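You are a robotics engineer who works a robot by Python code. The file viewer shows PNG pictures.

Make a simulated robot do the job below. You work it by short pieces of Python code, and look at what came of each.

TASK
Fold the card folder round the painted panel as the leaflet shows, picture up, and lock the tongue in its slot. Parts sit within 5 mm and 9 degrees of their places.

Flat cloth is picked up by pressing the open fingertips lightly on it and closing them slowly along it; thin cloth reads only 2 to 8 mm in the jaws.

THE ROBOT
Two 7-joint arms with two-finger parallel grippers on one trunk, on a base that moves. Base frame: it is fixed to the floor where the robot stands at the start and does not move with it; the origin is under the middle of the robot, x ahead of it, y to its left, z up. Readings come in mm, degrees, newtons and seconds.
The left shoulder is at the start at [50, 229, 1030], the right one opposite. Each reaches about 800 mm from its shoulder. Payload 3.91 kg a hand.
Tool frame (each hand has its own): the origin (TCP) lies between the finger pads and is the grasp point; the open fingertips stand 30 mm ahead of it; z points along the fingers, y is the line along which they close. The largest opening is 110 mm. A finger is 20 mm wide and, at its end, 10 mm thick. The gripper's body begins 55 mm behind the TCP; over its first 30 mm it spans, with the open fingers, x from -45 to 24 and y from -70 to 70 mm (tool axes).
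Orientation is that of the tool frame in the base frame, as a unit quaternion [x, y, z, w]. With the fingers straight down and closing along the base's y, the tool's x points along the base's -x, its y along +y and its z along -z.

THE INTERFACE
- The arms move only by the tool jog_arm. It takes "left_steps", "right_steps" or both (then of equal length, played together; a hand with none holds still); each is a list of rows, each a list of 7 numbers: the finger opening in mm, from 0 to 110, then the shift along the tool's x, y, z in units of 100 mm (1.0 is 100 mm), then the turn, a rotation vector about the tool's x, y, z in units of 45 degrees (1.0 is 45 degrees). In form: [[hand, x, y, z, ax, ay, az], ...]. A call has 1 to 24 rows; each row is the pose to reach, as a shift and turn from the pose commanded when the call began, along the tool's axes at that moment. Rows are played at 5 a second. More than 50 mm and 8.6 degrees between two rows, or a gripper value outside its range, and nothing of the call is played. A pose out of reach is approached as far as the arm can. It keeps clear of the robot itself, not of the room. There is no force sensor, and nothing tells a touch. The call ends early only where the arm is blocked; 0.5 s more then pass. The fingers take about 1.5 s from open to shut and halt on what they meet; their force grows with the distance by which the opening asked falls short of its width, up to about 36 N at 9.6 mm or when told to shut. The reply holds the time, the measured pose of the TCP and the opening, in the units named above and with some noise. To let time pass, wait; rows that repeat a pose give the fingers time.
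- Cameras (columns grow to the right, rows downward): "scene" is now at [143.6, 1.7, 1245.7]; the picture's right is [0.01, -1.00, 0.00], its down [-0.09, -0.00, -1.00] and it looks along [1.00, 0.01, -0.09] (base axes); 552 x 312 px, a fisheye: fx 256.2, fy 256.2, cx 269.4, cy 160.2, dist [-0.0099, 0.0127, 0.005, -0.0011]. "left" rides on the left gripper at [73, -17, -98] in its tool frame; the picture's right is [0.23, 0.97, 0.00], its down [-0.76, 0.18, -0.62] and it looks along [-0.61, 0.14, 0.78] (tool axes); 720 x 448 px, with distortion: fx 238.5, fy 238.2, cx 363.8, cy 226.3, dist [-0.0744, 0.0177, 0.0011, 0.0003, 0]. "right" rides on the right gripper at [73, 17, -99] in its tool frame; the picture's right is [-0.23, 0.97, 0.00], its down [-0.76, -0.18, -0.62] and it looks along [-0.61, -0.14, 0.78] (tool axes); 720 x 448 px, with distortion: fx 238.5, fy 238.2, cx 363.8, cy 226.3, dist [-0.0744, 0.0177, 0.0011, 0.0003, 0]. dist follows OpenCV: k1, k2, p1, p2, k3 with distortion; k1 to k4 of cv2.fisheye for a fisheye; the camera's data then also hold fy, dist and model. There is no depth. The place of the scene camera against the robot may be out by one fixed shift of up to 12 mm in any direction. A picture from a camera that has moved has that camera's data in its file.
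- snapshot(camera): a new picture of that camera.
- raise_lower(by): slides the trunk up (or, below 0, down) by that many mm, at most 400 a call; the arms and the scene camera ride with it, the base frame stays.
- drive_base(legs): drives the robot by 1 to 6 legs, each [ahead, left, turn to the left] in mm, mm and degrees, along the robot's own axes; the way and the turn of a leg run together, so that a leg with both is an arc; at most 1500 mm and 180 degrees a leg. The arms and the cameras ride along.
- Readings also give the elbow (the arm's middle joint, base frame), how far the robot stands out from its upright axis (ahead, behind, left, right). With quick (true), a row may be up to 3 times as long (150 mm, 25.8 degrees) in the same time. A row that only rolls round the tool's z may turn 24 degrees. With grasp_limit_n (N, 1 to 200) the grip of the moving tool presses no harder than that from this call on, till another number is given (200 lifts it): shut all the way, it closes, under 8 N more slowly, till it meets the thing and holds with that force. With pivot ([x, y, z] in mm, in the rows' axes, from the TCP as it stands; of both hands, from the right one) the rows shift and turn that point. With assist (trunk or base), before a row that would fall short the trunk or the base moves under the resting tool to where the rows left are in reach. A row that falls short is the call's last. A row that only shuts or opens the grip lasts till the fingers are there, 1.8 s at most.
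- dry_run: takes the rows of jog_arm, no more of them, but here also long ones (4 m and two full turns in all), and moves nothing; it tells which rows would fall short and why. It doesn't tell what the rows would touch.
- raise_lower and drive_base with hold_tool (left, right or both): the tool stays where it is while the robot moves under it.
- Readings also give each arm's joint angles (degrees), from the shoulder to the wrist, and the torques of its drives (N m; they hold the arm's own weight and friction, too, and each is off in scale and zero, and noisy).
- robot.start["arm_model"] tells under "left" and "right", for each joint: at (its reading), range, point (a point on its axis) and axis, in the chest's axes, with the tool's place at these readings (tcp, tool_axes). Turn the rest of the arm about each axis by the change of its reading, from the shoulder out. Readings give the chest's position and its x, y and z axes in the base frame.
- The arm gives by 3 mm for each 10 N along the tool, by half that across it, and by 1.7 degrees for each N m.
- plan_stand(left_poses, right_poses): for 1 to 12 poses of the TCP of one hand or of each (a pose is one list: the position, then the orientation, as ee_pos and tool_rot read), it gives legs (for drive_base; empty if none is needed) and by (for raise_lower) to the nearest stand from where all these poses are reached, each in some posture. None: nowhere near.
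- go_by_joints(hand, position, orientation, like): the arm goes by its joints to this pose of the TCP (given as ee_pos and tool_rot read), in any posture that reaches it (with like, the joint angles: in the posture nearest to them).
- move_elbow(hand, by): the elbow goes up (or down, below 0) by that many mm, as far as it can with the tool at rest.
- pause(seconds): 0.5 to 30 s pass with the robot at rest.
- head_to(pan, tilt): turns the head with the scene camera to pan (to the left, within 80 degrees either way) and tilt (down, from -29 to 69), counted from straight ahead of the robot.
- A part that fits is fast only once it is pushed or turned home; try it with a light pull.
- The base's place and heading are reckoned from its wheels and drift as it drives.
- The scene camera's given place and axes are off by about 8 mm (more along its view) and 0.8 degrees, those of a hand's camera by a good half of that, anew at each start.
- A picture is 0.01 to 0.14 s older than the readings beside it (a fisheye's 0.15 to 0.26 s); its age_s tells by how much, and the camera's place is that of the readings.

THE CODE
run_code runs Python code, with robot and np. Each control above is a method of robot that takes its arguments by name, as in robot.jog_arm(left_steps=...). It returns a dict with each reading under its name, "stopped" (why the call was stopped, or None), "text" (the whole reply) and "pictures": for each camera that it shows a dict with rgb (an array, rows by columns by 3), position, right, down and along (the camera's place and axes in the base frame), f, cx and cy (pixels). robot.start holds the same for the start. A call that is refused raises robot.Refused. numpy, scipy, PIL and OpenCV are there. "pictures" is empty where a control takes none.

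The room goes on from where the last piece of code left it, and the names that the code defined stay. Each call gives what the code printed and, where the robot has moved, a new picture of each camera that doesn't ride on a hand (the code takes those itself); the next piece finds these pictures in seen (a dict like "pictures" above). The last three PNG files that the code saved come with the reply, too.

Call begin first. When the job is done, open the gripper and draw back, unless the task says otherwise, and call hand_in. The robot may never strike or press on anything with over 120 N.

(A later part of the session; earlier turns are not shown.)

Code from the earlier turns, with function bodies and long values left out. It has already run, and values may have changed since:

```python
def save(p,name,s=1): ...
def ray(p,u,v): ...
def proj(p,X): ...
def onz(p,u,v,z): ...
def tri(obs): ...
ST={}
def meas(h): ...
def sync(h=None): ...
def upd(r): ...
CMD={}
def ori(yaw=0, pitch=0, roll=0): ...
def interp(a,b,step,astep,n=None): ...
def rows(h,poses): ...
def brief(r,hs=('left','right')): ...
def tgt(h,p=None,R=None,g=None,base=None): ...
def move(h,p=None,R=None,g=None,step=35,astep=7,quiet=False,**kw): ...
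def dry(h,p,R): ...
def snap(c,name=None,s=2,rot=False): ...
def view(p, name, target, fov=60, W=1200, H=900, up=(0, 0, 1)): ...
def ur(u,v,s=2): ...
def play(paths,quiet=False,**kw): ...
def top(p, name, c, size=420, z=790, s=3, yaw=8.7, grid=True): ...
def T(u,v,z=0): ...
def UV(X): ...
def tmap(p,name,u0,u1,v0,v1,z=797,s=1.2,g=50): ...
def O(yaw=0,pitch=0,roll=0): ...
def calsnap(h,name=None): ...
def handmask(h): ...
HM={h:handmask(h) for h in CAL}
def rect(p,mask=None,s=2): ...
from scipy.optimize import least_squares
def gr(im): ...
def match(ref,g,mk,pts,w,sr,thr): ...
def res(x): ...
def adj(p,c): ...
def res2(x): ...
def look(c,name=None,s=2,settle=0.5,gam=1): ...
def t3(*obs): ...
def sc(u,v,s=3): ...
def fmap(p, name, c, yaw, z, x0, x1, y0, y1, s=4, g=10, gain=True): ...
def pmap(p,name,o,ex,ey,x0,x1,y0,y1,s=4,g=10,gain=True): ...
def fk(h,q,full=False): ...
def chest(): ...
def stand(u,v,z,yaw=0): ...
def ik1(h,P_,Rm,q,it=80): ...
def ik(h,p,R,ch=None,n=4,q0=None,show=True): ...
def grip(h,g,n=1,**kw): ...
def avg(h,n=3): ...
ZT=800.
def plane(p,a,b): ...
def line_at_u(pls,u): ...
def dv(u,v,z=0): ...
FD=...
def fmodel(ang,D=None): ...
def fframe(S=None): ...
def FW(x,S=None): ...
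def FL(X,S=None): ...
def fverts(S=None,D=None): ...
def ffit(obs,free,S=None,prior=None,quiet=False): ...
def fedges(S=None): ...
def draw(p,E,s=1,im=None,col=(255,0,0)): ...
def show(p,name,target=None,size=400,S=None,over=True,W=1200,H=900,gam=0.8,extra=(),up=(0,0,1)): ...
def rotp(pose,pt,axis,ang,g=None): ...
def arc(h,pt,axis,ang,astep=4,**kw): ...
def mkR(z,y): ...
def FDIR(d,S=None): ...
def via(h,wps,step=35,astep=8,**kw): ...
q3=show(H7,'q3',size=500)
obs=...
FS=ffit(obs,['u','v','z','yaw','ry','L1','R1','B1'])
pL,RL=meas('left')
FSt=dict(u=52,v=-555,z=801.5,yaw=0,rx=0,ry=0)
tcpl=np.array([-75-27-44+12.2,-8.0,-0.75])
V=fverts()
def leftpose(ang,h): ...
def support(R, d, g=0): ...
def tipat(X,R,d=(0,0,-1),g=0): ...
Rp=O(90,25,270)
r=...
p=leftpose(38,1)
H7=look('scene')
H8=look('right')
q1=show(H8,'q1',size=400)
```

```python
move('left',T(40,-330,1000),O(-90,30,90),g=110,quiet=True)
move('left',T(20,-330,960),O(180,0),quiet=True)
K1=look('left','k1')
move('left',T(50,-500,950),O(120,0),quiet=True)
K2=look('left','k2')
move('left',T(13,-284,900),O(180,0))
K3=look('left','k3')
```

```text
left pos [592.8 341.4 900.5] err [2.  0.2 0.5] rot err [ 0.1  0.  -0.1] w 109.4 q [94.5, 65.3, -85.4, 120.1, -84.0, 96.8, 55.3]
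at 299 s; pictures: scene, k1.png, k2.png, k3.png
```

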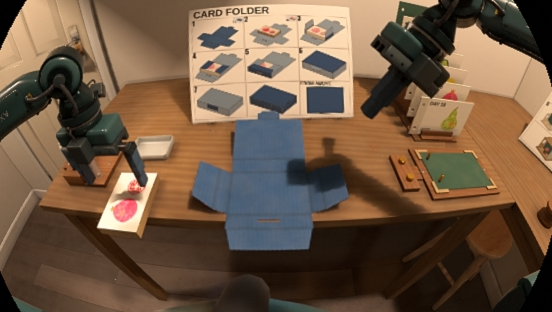

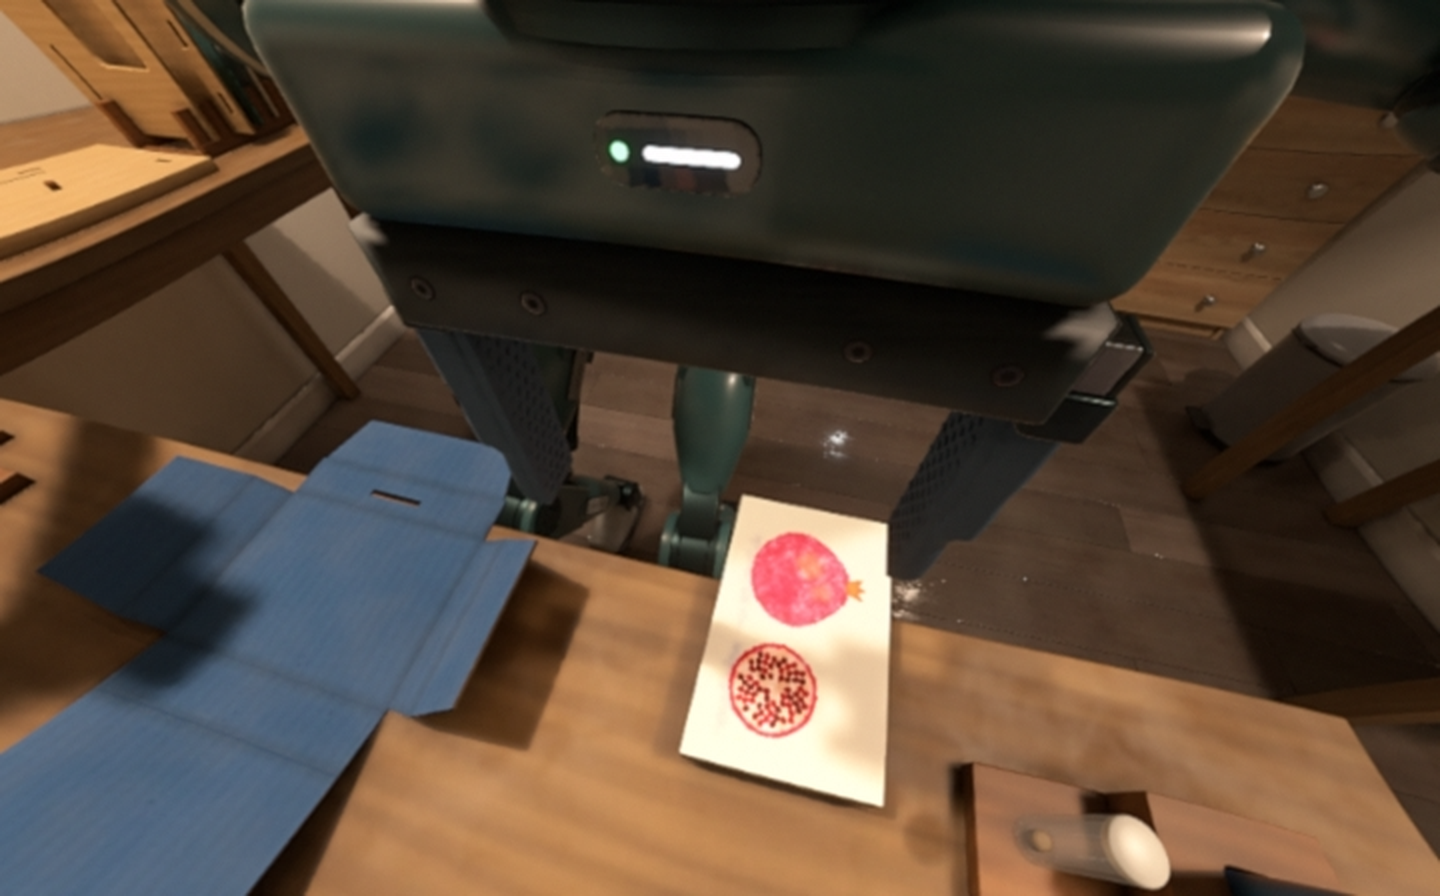

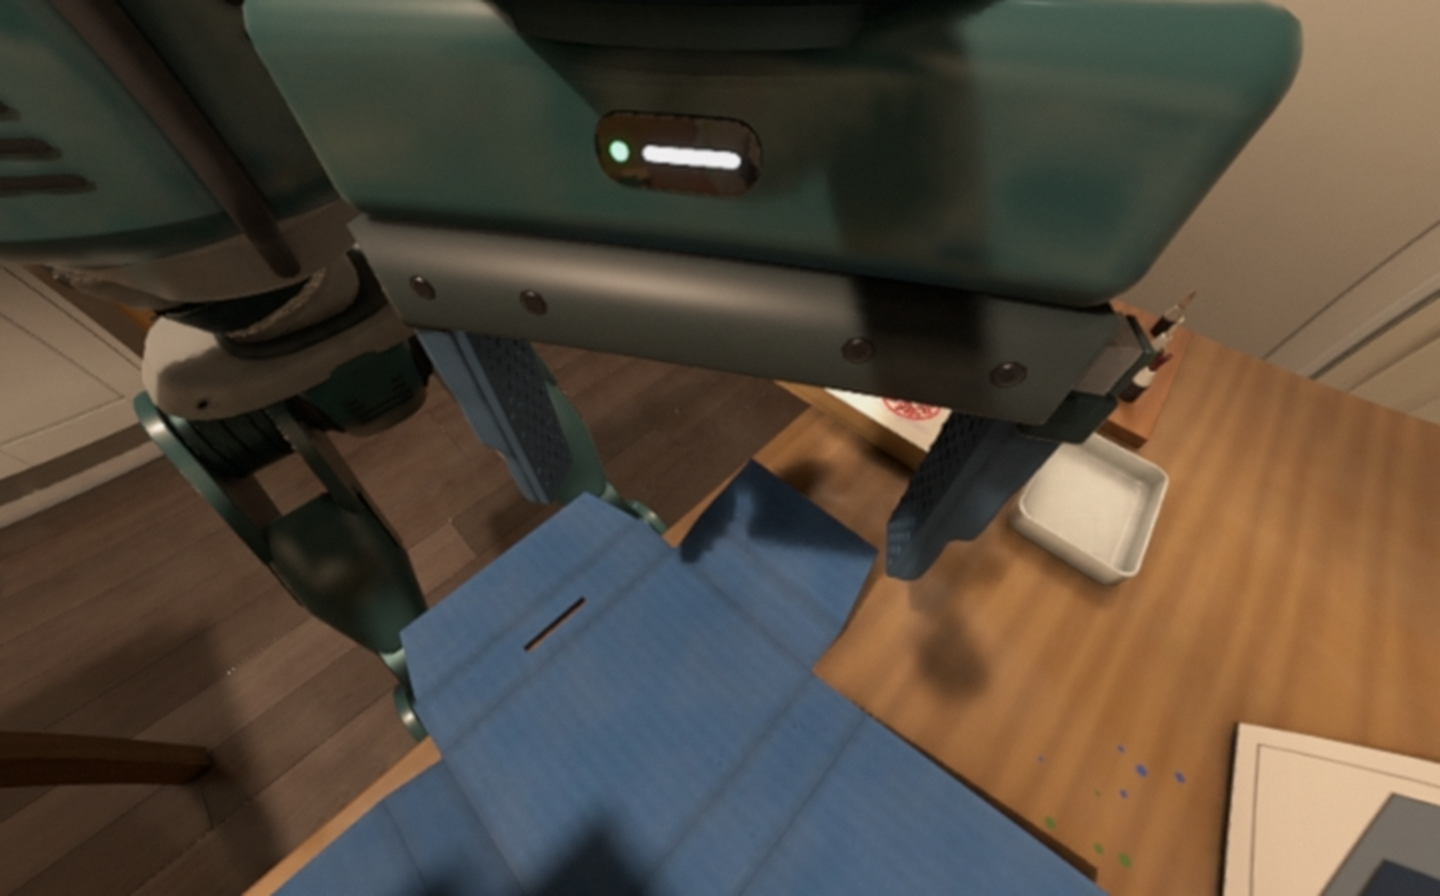

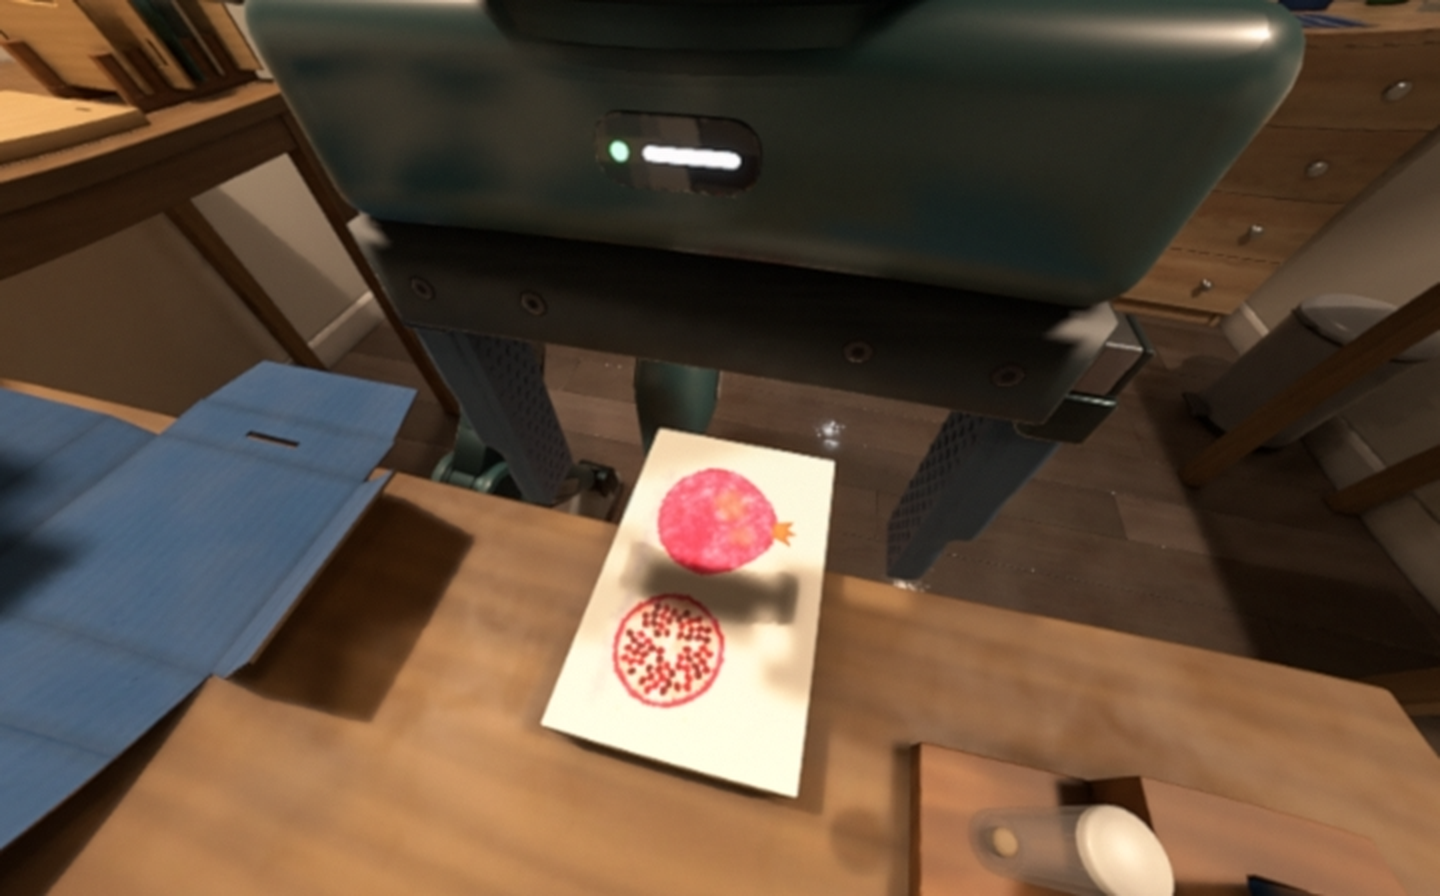

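```python
from scipy.ndimage import map_coordinates
BE=[]
for n in ['L','R']:
    BE+=[(n+'1a-',n+'1b-'),(n+'1a+',n+'1b+'),(n+'2a-',n+'2b-'),(n+'2a+',n+'2b+'),(n+'2b-',n+'2b+')]
BE+=[('F1a-','F1b-'),('F1a+','F1b+'),('F2a-','F2b-'),('F2a+','F2b+'),('F2b-','F2b+'),('B1a-','B1b-'),('B1a+','B1b+'),('B2a-','B2b-'),('B2a+','B2b+'),('B2b-','B3a-'),('B2b+','B3a+'),('B3a-','B3b-'),('B3a+','B3b+'),('B4b-','B4b+')]
def blue(p):
    a=p['rgb'].astype(float); return a[...,2]-a[...,0]
def efit(pics,free,S=None,D=None,dfree=(),edges=None,srs=(6,3,2),quiet=False,w0=0.02):
    S=dict(S or FS);D=dict(D or FD);edges=edges or BE
    x=np.array([S.get(k,0.) for k in free]+[D[k] for k in dfree],float);x0=x.copy()
    def unpack(x):
        s=dict(S);s.update(zip(free,map(float,x)));d=dict(D);d.update(zip(dfree,map(float,x[len(free):])));return s,d
    for sr in srs:
        V=fverts(*unpack(x)); M=[]
        for p in pics:
            B=blue(p); rowsM=[]
            hm=HM[p['cam']] if (p.get('cam') in HM and p.get('w',110)>100) else None
            for a,b in edges:
                L=np.linalg.norm(V[a]-V[b]); n=max(2,int(L/5))
                for t in (np.arange(n)+.5)/n*0.86+0.07:
                    X=V[a]+(V[b]-V[a])*t; q=proj(p,[X,X+(V[b]-V[a])/L]); d=q[1]-q[0]
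                    if not(8<q[0,0]<B.shape[1]-8 and 8<q[0,1]<B.shape[0]-8) or np.linalg.norm(d)<0.15: continue
                    if (X-p['position'])@p['along']<0.4*np.linalg.norm(X-p['position']): continue
                    if hm is not None and hm[int(q[0,1]),int(q[0,0])]==0: continue
                    nn=np.array([-d[1],d[0]])/np.linalg.norm(d); s=np.arange(-sr-1.5,sr+1.51,.25)
                    pr=map_coordinates(B,[q[0,1]+s*nn[1],q[0,0]+s*nn[0]],order=1)
                    g=np.abs(pr[6:]-pr[:-6]); k=g.argmax()
                    if g[k]<14 or k<2 or k>len(g)-3 or pr.max()<8: continue
                    ks=np.arange(max(0,k-4),min(len(g),k+5)); ww=np.maximum(g[ks]-g[k]*.6,0); off=s[3]+.25*(ks*ww).sum()/ww.sum()
                    rowsM.append((a,b,t,q[0]+off*nn,nn))
            if rowsM: M.append((p,rowsM))
        def f(x):
            V=fverts(*unpack(x));out=[]
            for p,rs in M:
                q=proj(p,np.array([V[a]+(V[b]-V[a])*t for a,b,t,_,_ in rs]))
                out.append(((q-np.array([r[3] for r in rs]))*np.array([r[4] for r in rs])).sum(1)*(0.6 if p.get('cam')=='scene' else 1))
            return np.concatenate(out+[(x-x0)*w0])
        s_=least_squares(f,x,loss='cauchy',f_scale=0.5,max_nfev=30); x=s_.x
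    s,d=unpack(x)
    if not quiet: print({k:round(s[k],1) for k in free},{k:round(d[k],1) for k in dfree},'n',len(s_.fun),'med %.2f'%np.median(np.abs(s_.fun)))
    return (s,d) if dfree else s
FS.update(v=-556.5,L1=32,L2=8,R1=27)
fr=['u','v','z','yaw','L1','L2','R1','R2','F1','B1','B2']
for ps in ([K1,K2,K3],[H8],[H7]): efit(ps,[k for k in fr if len(ps)>1 or k not in('z','L2','R2','B2')])
s,d=efit([K1,K2,K3,H8],fr,dfree=['a','b','sy','sy2','fx','fx2','sf','ff'])
FS=efit([K1,K2,K3,H8],[k for k in fr if k!='z'])
c4=np.array([UV(onz(K3,*ur(*q),822)) for q in [(659,429),(835,461),(797,797),(541,724)]]);print(c4,c4.mean(0),np.linalg.norm(c4-np.roll(c4,1,0),axis=1))
c4b=np.array([UV(onz(K1,*ur(*q),822)) for q in [(742,495),(887,524),(883,807),(680,752)]]);print(c4b.mean(0))
print([UV(onz(K3,*ur(*q),ZT)) for q in [(410,474),(610,522),(830,572),(1380,688)]])
```

```text
{'u': 51.3, 'v': -558.3, 'z': 801.1, 'yaw': 0.2, 'L1': 34.4, 'L2': 7.0, 'R1': 37.2, 'R2': -10.7, 'F1': 1.9, 'B1': 19.6, 'B2': -3.6} {} n 370 med 0.25
{'u': 53.4, 'v': -557.7, 'yaw': 0.0, 'L1': 36.0, 'R1': 28.2, 'F1': 1.8, 'B1': 17.3} {} n 150 med 0.21
{'u': 51.7, 'v': -557.6, 'yaw': 0.2, 'L1': 34.2, 'R1': 27.4, 'F1': 1.5, 'B1': 16.6} {} n 223 med 0.15
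{'u': 51.3, 'v': -558.3, 'z': 801.4, 'yaw': -0.0, 'L1': 34.9, 'L2': 6.5, 'R1': 25.1, 'R2': 6.5, 'F1': 1.2, 'B1': 17.3, 'B2': -0.6} {'a': 75.4, 'b': 49.3, 'sy': 49.6, 'sy2': 41.5, 'fx': 73.9, 'fx2': 63.2, 'sf': 44.0, 'ff': 41.4} n 522 med 0.26
{'u': 51.3, 'v': -558.2, 'yaw': 0.1, 'L1': 34.0, 'L2': 7.5, 'R1': 31.7, 'R2': -4.3, 'F1': 1.6, 'B1': 17.8, 'B2': -1.0} {} n 506 med 0.35
[[ -57.2 -331.4  822. ]
 [ -57.5 -241.7  822. ]
 [  81.8 -242.3  822. ]
 [  81.5 -331.5  822. ]] [  12.2 -286.7  822. ] [138.7  89.7 139.3  89.2]
[  12.5 -287.4  822. ]
[array([ -12.1, -462. ,  800. ]), array([ -10.9, -344.4,  800. ]), array([  -9.6, -235.8,  800. ]), array([ -7.9,  -3.3, 800. ])]
at 299 s; pictures: none, as the robot has not moved
```

```python
FD.update(a=75.3,b=49.8,sy=49.6,sy2=41.4,fx=73.8,fx2=63.2,ff=41.,fw=29.8)
FS.update(R1=28,R2=0,B2=0,B1=17.3,F1=1,u=51.8,v=-558,yaw=0.1)
move('right',T(60,-790,1020),quiet=True)
move('left',T(12.3,-287,870),O(180.1,0),quiet=True)
move('left',T(12.3,-287,839),step=10)
grip('left',0,3,grasp_limit_n=20)
move('left',T(12.3,-287,920),step=15,quiet=True)
move('left',FW([0,0,110]),O(90.1,0),step=25,astep=7,quiet=True)
move('left',FW([0,0,55]),step=15)
K4=look('left'); H7=look('scene')
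def pbox(pose):
    p,R=pose; c=[p+R.apply([x,y,17.]) for x,y in [(70,45),(-70,45),(-70,-45),(70,-45)]]
    return [(c[i],c[(i+1)%4]) for i in range(4)]
show(K4,'q1',FW([30,0,0]),size=260,extra=pbox(K4['tcp'])); show(H7,'q2',size=400,extra=pbox(K4['tcp']));
```

```text
left pos [591.1 337.2 839.5] err [ 0.5 -1.   0.5] rot err [ 0.1  0.  -0.1] w 109.4 q [87.1, 65.5, -88.9, 121.3, -91.9, 89.5, 55.9]
left width 89.4
left pos [671.7  77.5 854.9] err [ 1.1  1.2 -1.6] rot err [-0.   0.  -0.3] w 89.4 q [90.1, 14.7, -88.4, 95.6, -89.9, 91.6, -9.0]
at 311 s; pictures: scene, q1.png, q2.png
```

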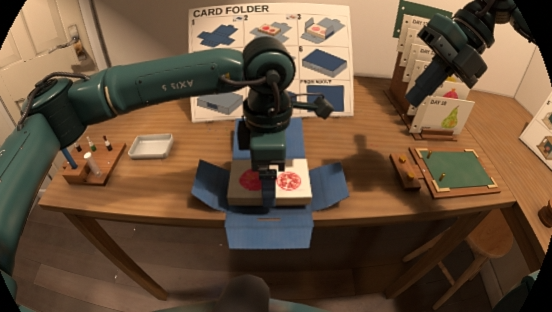

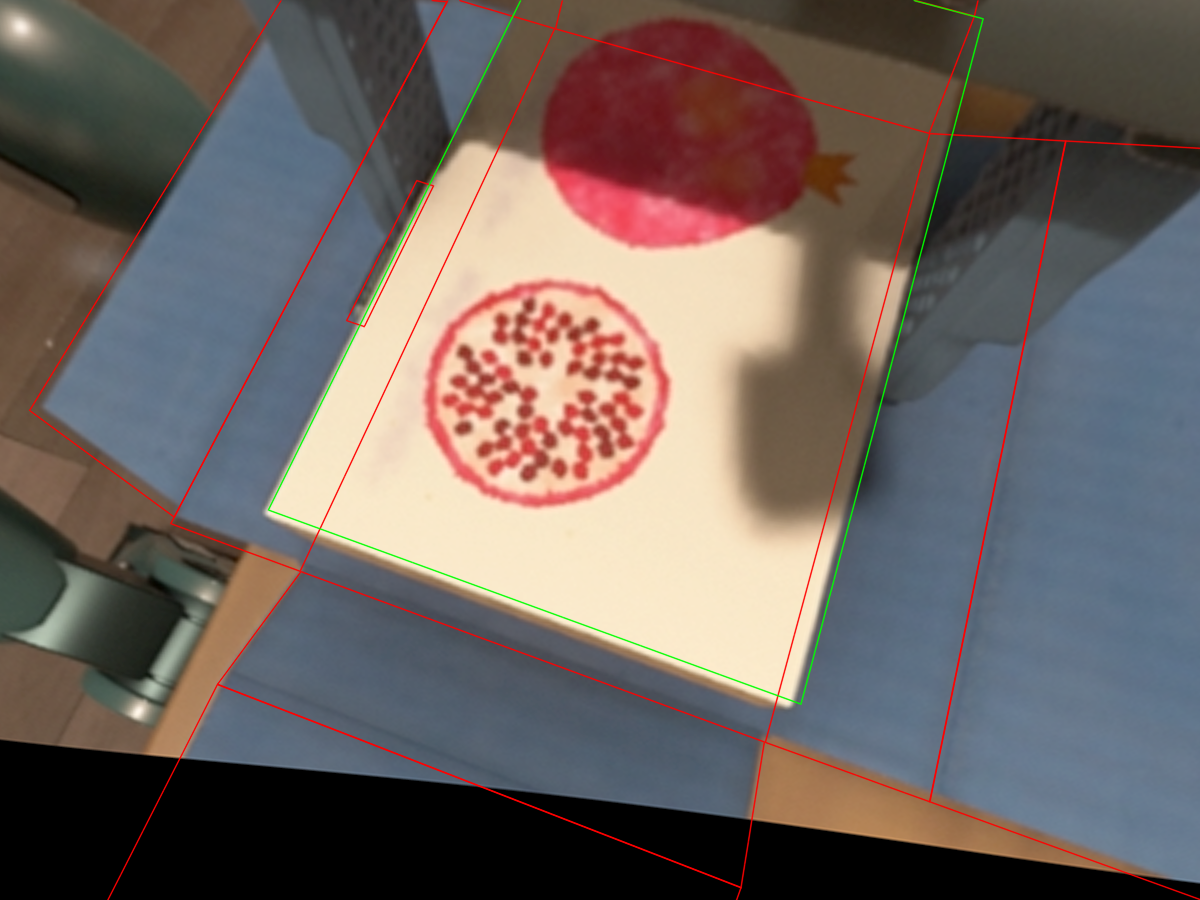

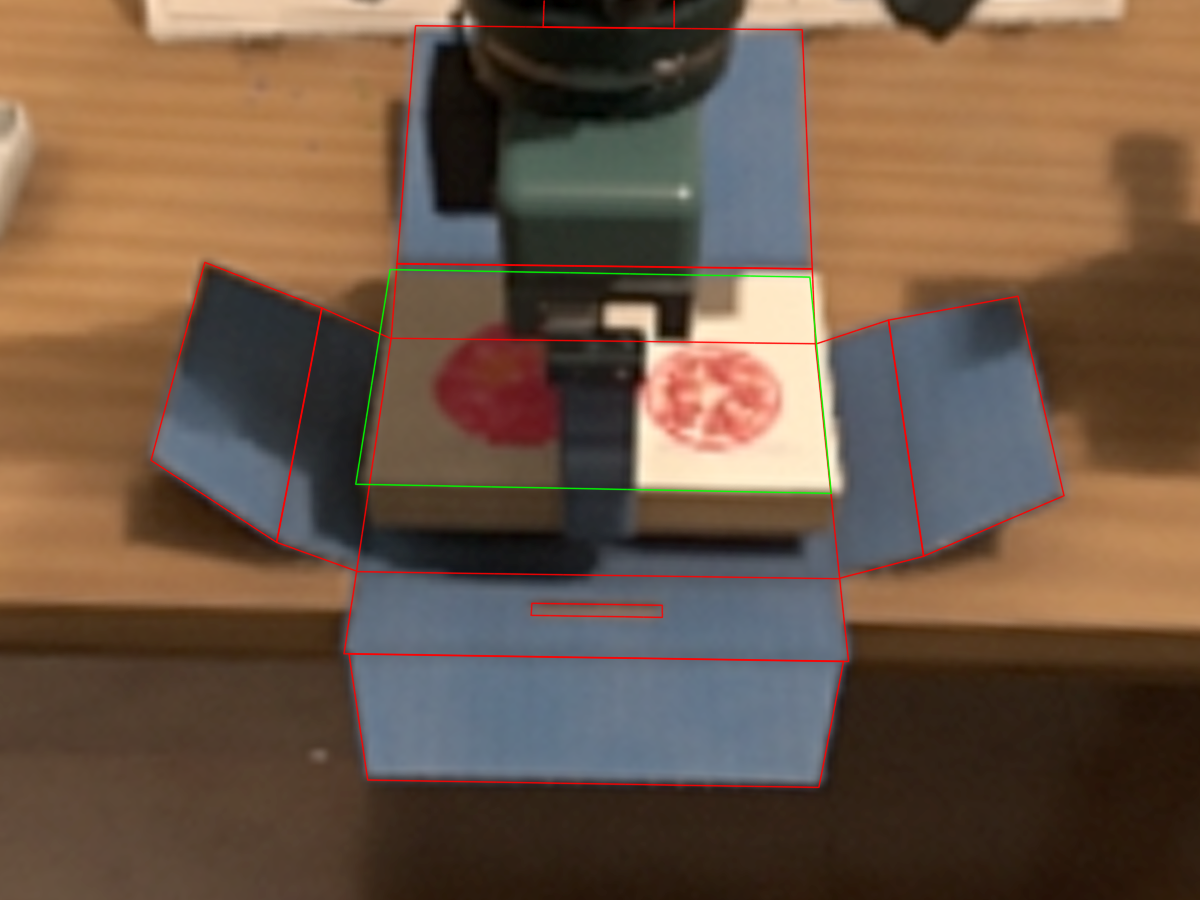

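```python
move('left',FW([-1.8,0.5,44]),step=6,quiet=True)
for z in (41,39.5,38.5):
    r=move('left',FW([-1.8,0.5,z]),quiet=True); print(z,FL(meas('left')[0]),r['left_joint torques'])
grip('left',98,3)
move('left',FW([-1.8,0.5,75]),step=10,quiet=True)
move('left',FW([-50,0,120]),g=110,quiet=True)
K4=look('left'); move('left',FW([-130,0,160]),quiet=True); H7=look('scene')
PS=dict(x=0.,y=0.,yaw=0.)
def panel_edges(S=None):
    c,s=np.cos(np.radians(PS['yaw'])),np.sin(np.radians(PS['yaw']))
    q=[FW([PS['x']+c*x-s*y,PS['y']+s*x+c*y,22],S) for x,y in [(70,45),(-70,45),(-70,-45),(70,-45)]]
    return [(q[i],q[(i+1)%4]) for i in range(4)]
q1=show(K4,'q1',FW([0,0,0]),size=300,extra=panel_edges()); q2=show(H7,'q2',size=400,extra=panel_edges());
```

```text
41 [-1.2  2.2 40. ] [13.79, -0.54, 6.08, -1.31, 0.11, -0.32, -0.09]
39.5 [-1.9  2.1 38.7] [12.73, -0.64, 5.23, -1.1, 0.05, -0.34, -0.1]
38.5 [-1.9  2.1 38.7] [12.45, -1.23, 5.06, -1.57, 0.01, -0.35, -0.2]
left width 98.2
at 319 s; pictures: scene, q1.png, q2.png
```

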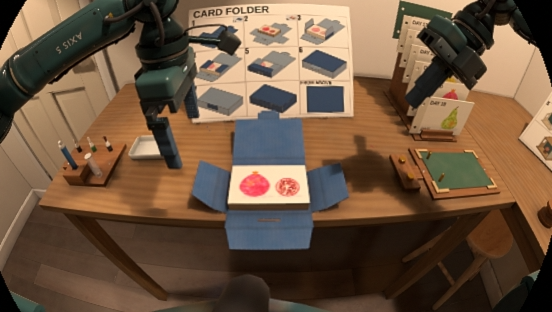

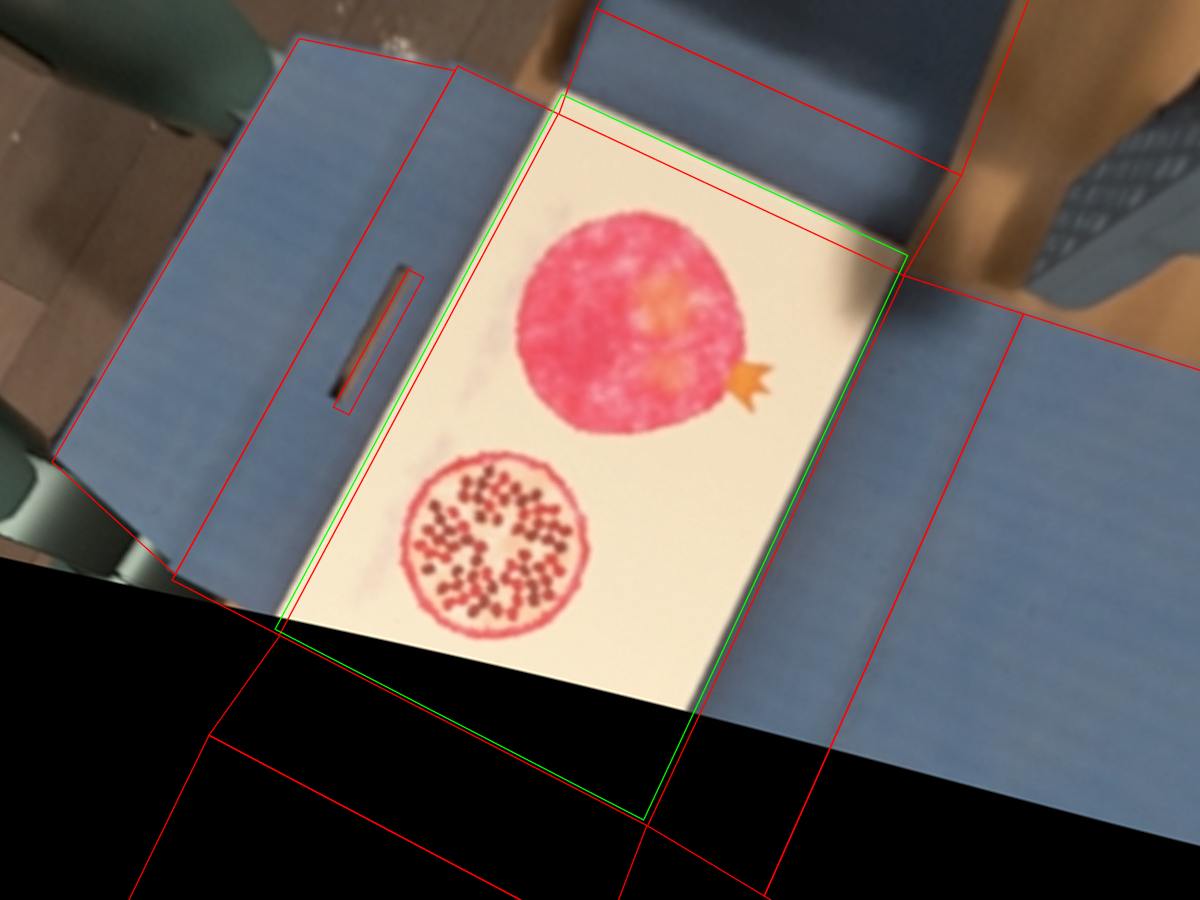

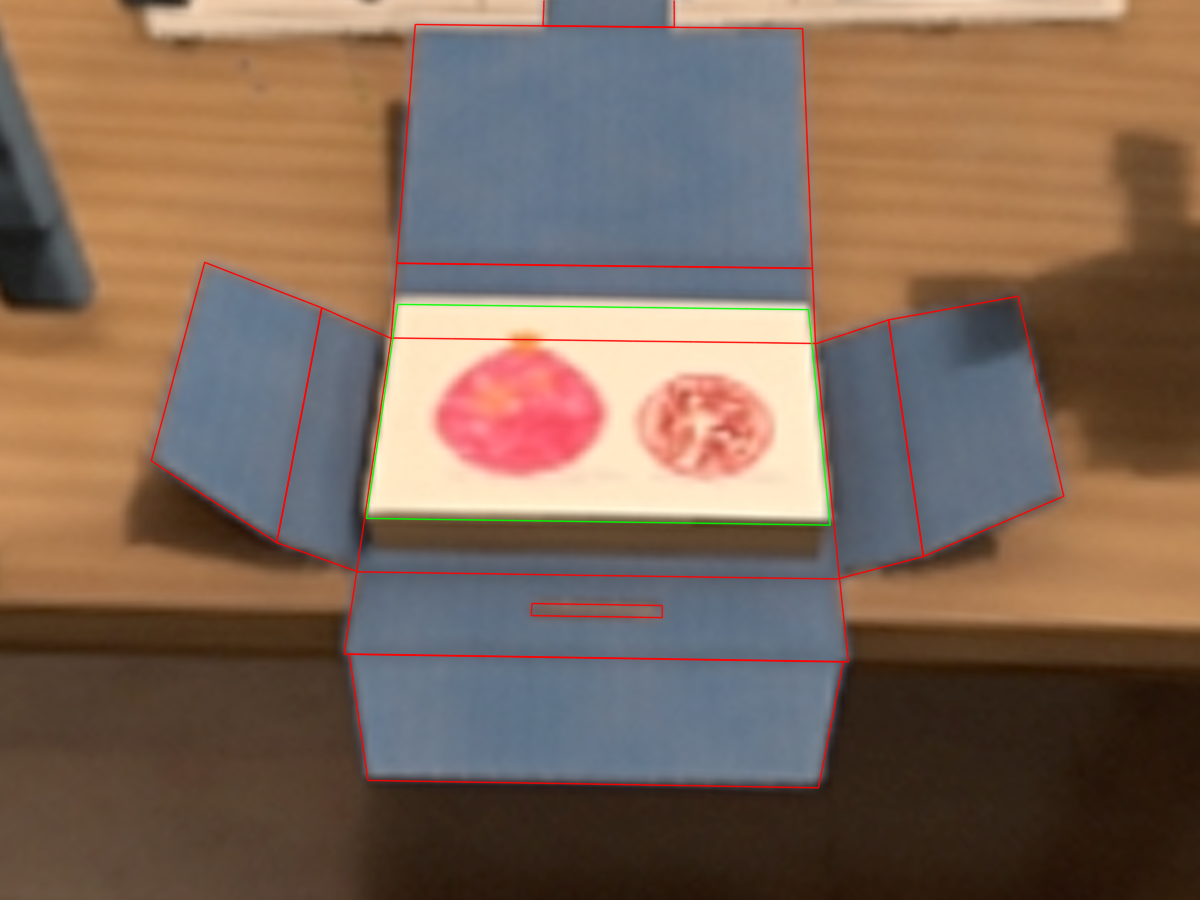

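```python
print(ST['r']['left_joint angles'],ST['r']['right_joint angles'],UV(chest()[0]))
for hd,pt,rl in [(-20,45,0),(-30,45,0),(-30,45,90),(-30,45,180),(-45,50,90),(-45,50,180)]:
    R=O(hd,pt,rl); print(hd,pt,rl); ik('left',tipat(FW([-40,-28,22]),R),R,n=2)
for x,z in [(150,3),(40,25)]:
    R=O(90,45,180); print('push',x); ik('right',tipat(FW([x,0,z]),R),R,n=2)
```

```text
[99.5, 36.2, -81.0, 105.6, -78.6, 101.8, -18.7] [130.4, 61.1, -115.4, 100.5, -45.6, 79.8, 35.5] [-369.9 -553.6 1039.2]
-20 45 0
   margin 6 [  96   30 -109  138 -144   79  -81] elbow [ -42. -186. 1062.]
-30 45 0
   margin 5 [  89   38 -102  139 -145   72  -97] elbow [ -63. -150. 1030.]
-30 45 90
   margin 5 [  55   36  -70  139 -150   87  149] elbow [-102. -157.  894.]
   margin 5 [ 122   23 -133  139 -149   54 -156] elbow [ -64. -218. 1180.]
-30 45 180
   margin 5 [  80   39  -94  139 -146   76   77] elbow [ -70. -146.  995.]
-45 50 90
   margin 5 [  52   46  -68  139 -145   66  133] elbow [-135. -113.  905.]
   margin 0 [ 118   35 -136  139 -164   41 -169] elbow [ -80. -160. 1148.]
-45 50 180
   margin 5 [  64   49  -80  139 -145   61   51] elbow [-120. -106.  945.]
push 150
   margin 35 [ 85  64 -98 109 -56  51 -62] elbow [ -168. -1053.  1024.]
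push 40
   margin 33 [ 89  48 -98 111 -66  44 -40] elbow [ -100. -1002.  1032.]
at 319 s; pictures: none, as the robot has not moved
```

```python
def tipnow(h,d=(0,0,-1)):
    p,R=meas(h); return FL(p+support(R,np.array(d,float)))
def press(h,X,R,depth=3.5,zs=(3,1,0,-1)):
    X=np.array(X,float)
    for dz in list(zs)+[-depth]:
        r=move(h,tipat(FW(X+[0,0,dz]),R),R,step=6,quiet=True); print('  ',dz,tipnow(h),r[h+'_joint torques'])
RH={'left':O(-90,20,180),'right':O(90,20,180)}
RP={'left':O(-90,45,180),'right':O(90,45,180)}
move('left',tipat(FW([-12,0,80]),RH['left']),RH['left'],g=0,quiet=True)
move('right',T(52,-760,950),RP['right'],g=0,quiet=True)
move('right',tipat(FW([175,0,30]),RP['right']),quiet=True)
move('right',tipat(FW([165,0,3]),RP['right']),step=10)
move('left',tipat(FW([-12,0,30]),RH['left']),step=15,quiet=True)
press('left',[-12,0,22],RH['left'])
H7=look('scene'); H8=look('right'); show(H7,'q2',size=450,extra=panel_edges()); show(H8,'q1',FW([110,0,10]),size=220,extra=panel_edges());
```

```text
right pos [697.6 -98.8 832.1] err [-0.3  1.6 -0.3] rot err [-0.3  0.2  0.2] w 0.1 q [92.7, 64.9, -107.5, 108.1, -51.2, 49.8, -67.3]
   3 [-11.6   1.1  23.4] [12.86, -0.18, 6.1, -1.01, 0.25, -0.57, -0.13]
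   1 [-10.7   0.7  22.3] [12.18, -0.29, 5.33, -1.06, 0.01, -0.53, -0.26]
   0 [-10.7   0.6  22.3] [11.05, -0.31, 4.91, -0.94, -0.02, -0.5, -0.18]
   -1 [-10.7   0.6  22.2] [10.42, -0.48, 4.02, -1.39, -0.08, -0.44, -0.19]
   -3.5 [-10.6   0.7  22.1] [8.51, -0.31, 2.54, -1.4, -0.31, -0.27, -0.16]
at 330 s; pictures: scene, q2.png, q1.png
```

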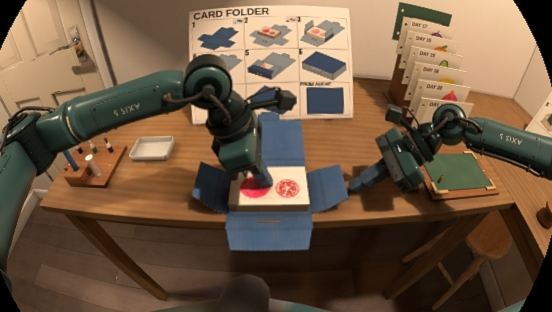

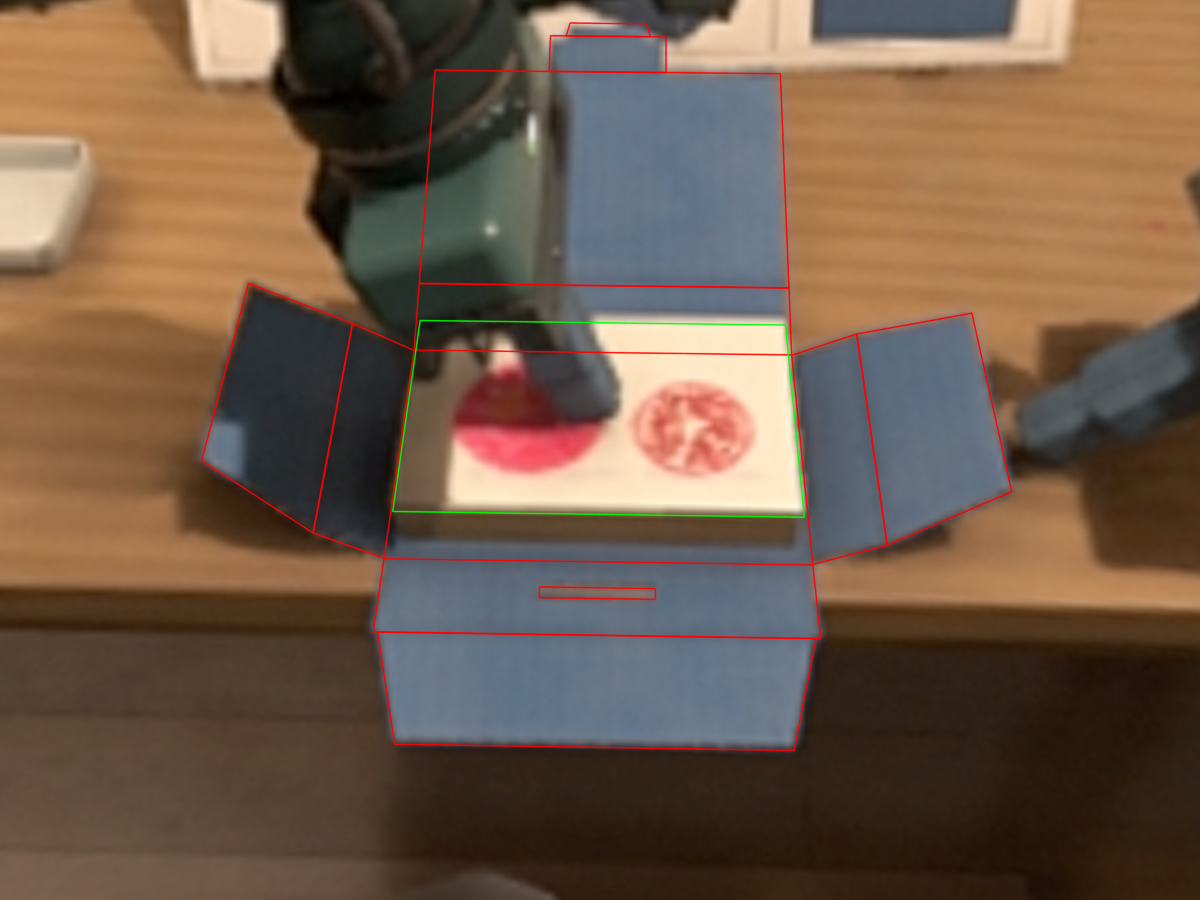

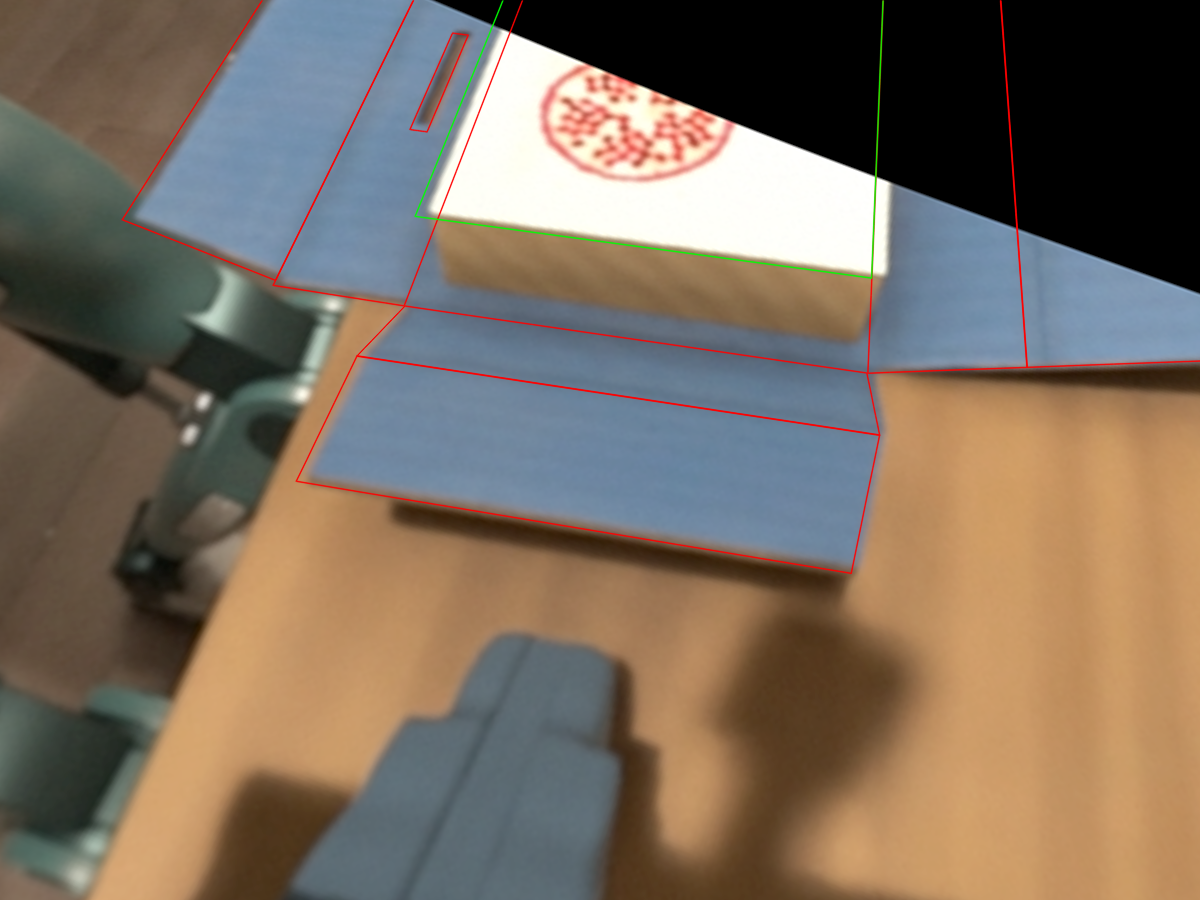

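```python
def side_pt(s,th,r,off=1.5):
    t=np.radians(th); return np.array([s*(FD['a']+r*np.cos(t)+off*np.sin(t)),0,r*np.sin(t)-off*np.cos(t)])
def path(h,pts,R=None,step=4,**kw):
    ps=[];c=CMD[h]
    for X in pts:
        t=tgt(h,X,R,base=c); ps+=interp(c,t,step,4); c=t
    return play({h:ps},**kw)
def lead(s,X,h):
    return FW(X)-support(RP[h],FDIR([-s,0,0]))
s=1;h='right'
path(h,[lead(s,[124,0,17],h)],step=8,quiet=True)
path(h,[lead(s,side_pt(s,th,r),h) for th,r in [(30,49),(40,47),(50,42),(55,32),(60,25),(70,23),(80,22.5)]])
H7=look('scene'); H8=look('right'); FS['R1']=80; show(H7,'q2',size=450,extra=panel_edges()); show(H8,'q1',FW([70,0,30]),size=220,extra=panel_edges());
print(ST['r']['right_joint torques'])
```

```text
right pos [687.  -33.3 839.5] err [-0.2 -2.2  2.3] rot err [ 0.1 -0.   0.1] w 0.1 q [93.4, 55.8, -108.0, 110.5, -55.9, 42.2, -56.2]
[7.77, -1.52, 4.83, 0.61, -0.11, -0.26, -0.04]
at 336 s; pictures: scene, q2.png, q1.png
```

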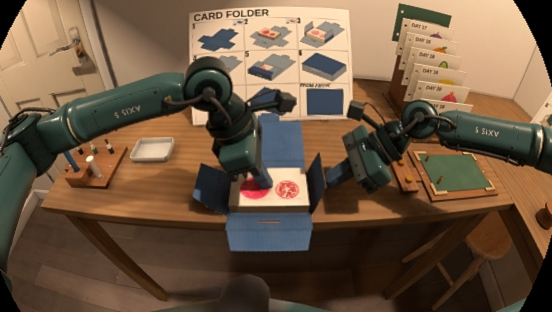

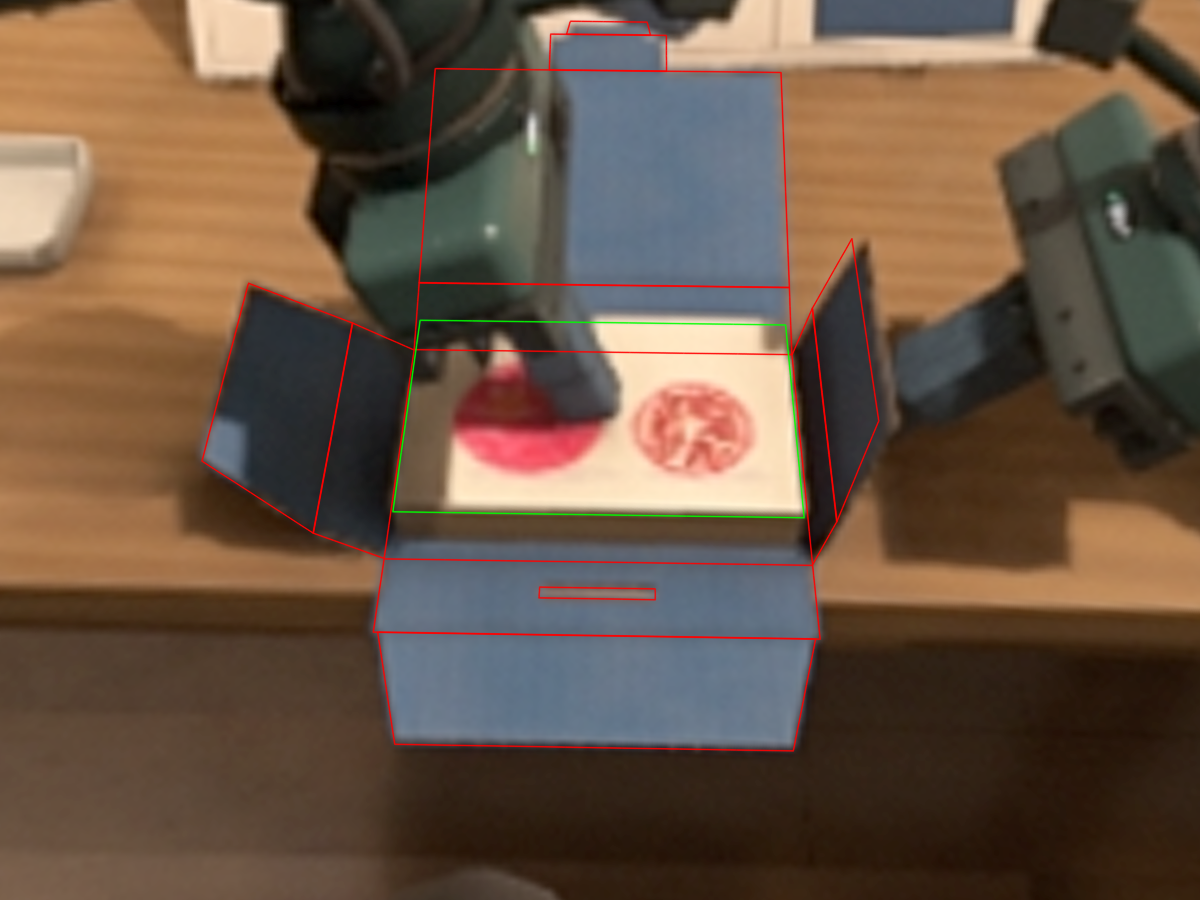

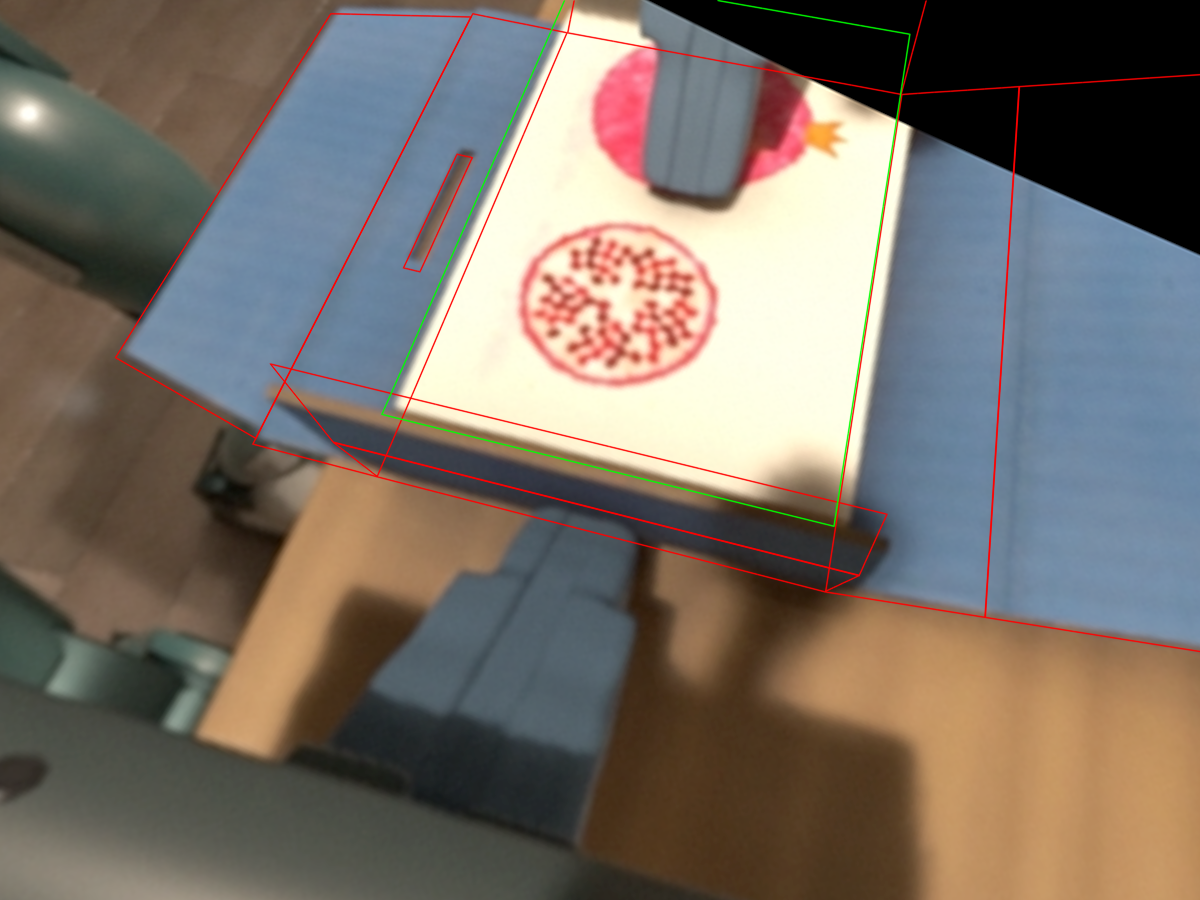

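```python
for th in (92,100,106,111):
    r=path(h,[lead(s,side_pt(s,th,21.5),h)],step=3,quiet=True); print(th,tipnow(h,FDIR([-s,0,0])),r[h+'_joint torques'],tipnow('left'))
H7=look('scene',settle=1.5); H8=look('right'); FS['R1']=103; show(H8,'q1',FW([70,0,30]),size=220,extra=panel_edges());
E_R=[e for e in BE if e[0][0]=='R']
efit([H7,H8],['R1'],edges=E_R)
path(h,[lead(s,[100,0,22],h)],step=4,quiet=True)
H7=look('scene',settle=1.5); H8=look('right'); FS['R1']=80
FS=efit([H7,H8],['R1'],edges=E_R,srs=(9,5,3,2))
show(H7,'q2',size=450,extra=panel_edges()); show(H8,'q3',FW([70,0,30]),size=220,extra=panel_edges());
```

```text
92 [76.2 -1.5 19.5] [10.72, -1.01, 6.99, 0.42, 0.37, -0.61, -0.02] [-10.7   0.7  22.1]
100 [73.4  0.3 20.3] [10.95, -1.04, 7.75, 0.18, 0.4, -0.83, -0.03] [-10.6   0.6  22.1]
106 [72.5 -0.6 21.4] [9.97, -2.25, 7.21, 0.99, 0.43, -0.74, -0.02] [-10.6   0.6  22.1]
111 [72.3 -0.5 21.4] [10.09, -3.44, 7.32, 1.62, 0.65, -1.13, -0.01] [-10.7   0.7  22.1]
{'R1': 101.5} {} n 35 med 0.19
{'R1': 99.5} {} n 19 med 0.13
at 345 s; pictures: scene, q1.png, q2.png, q3.png
```

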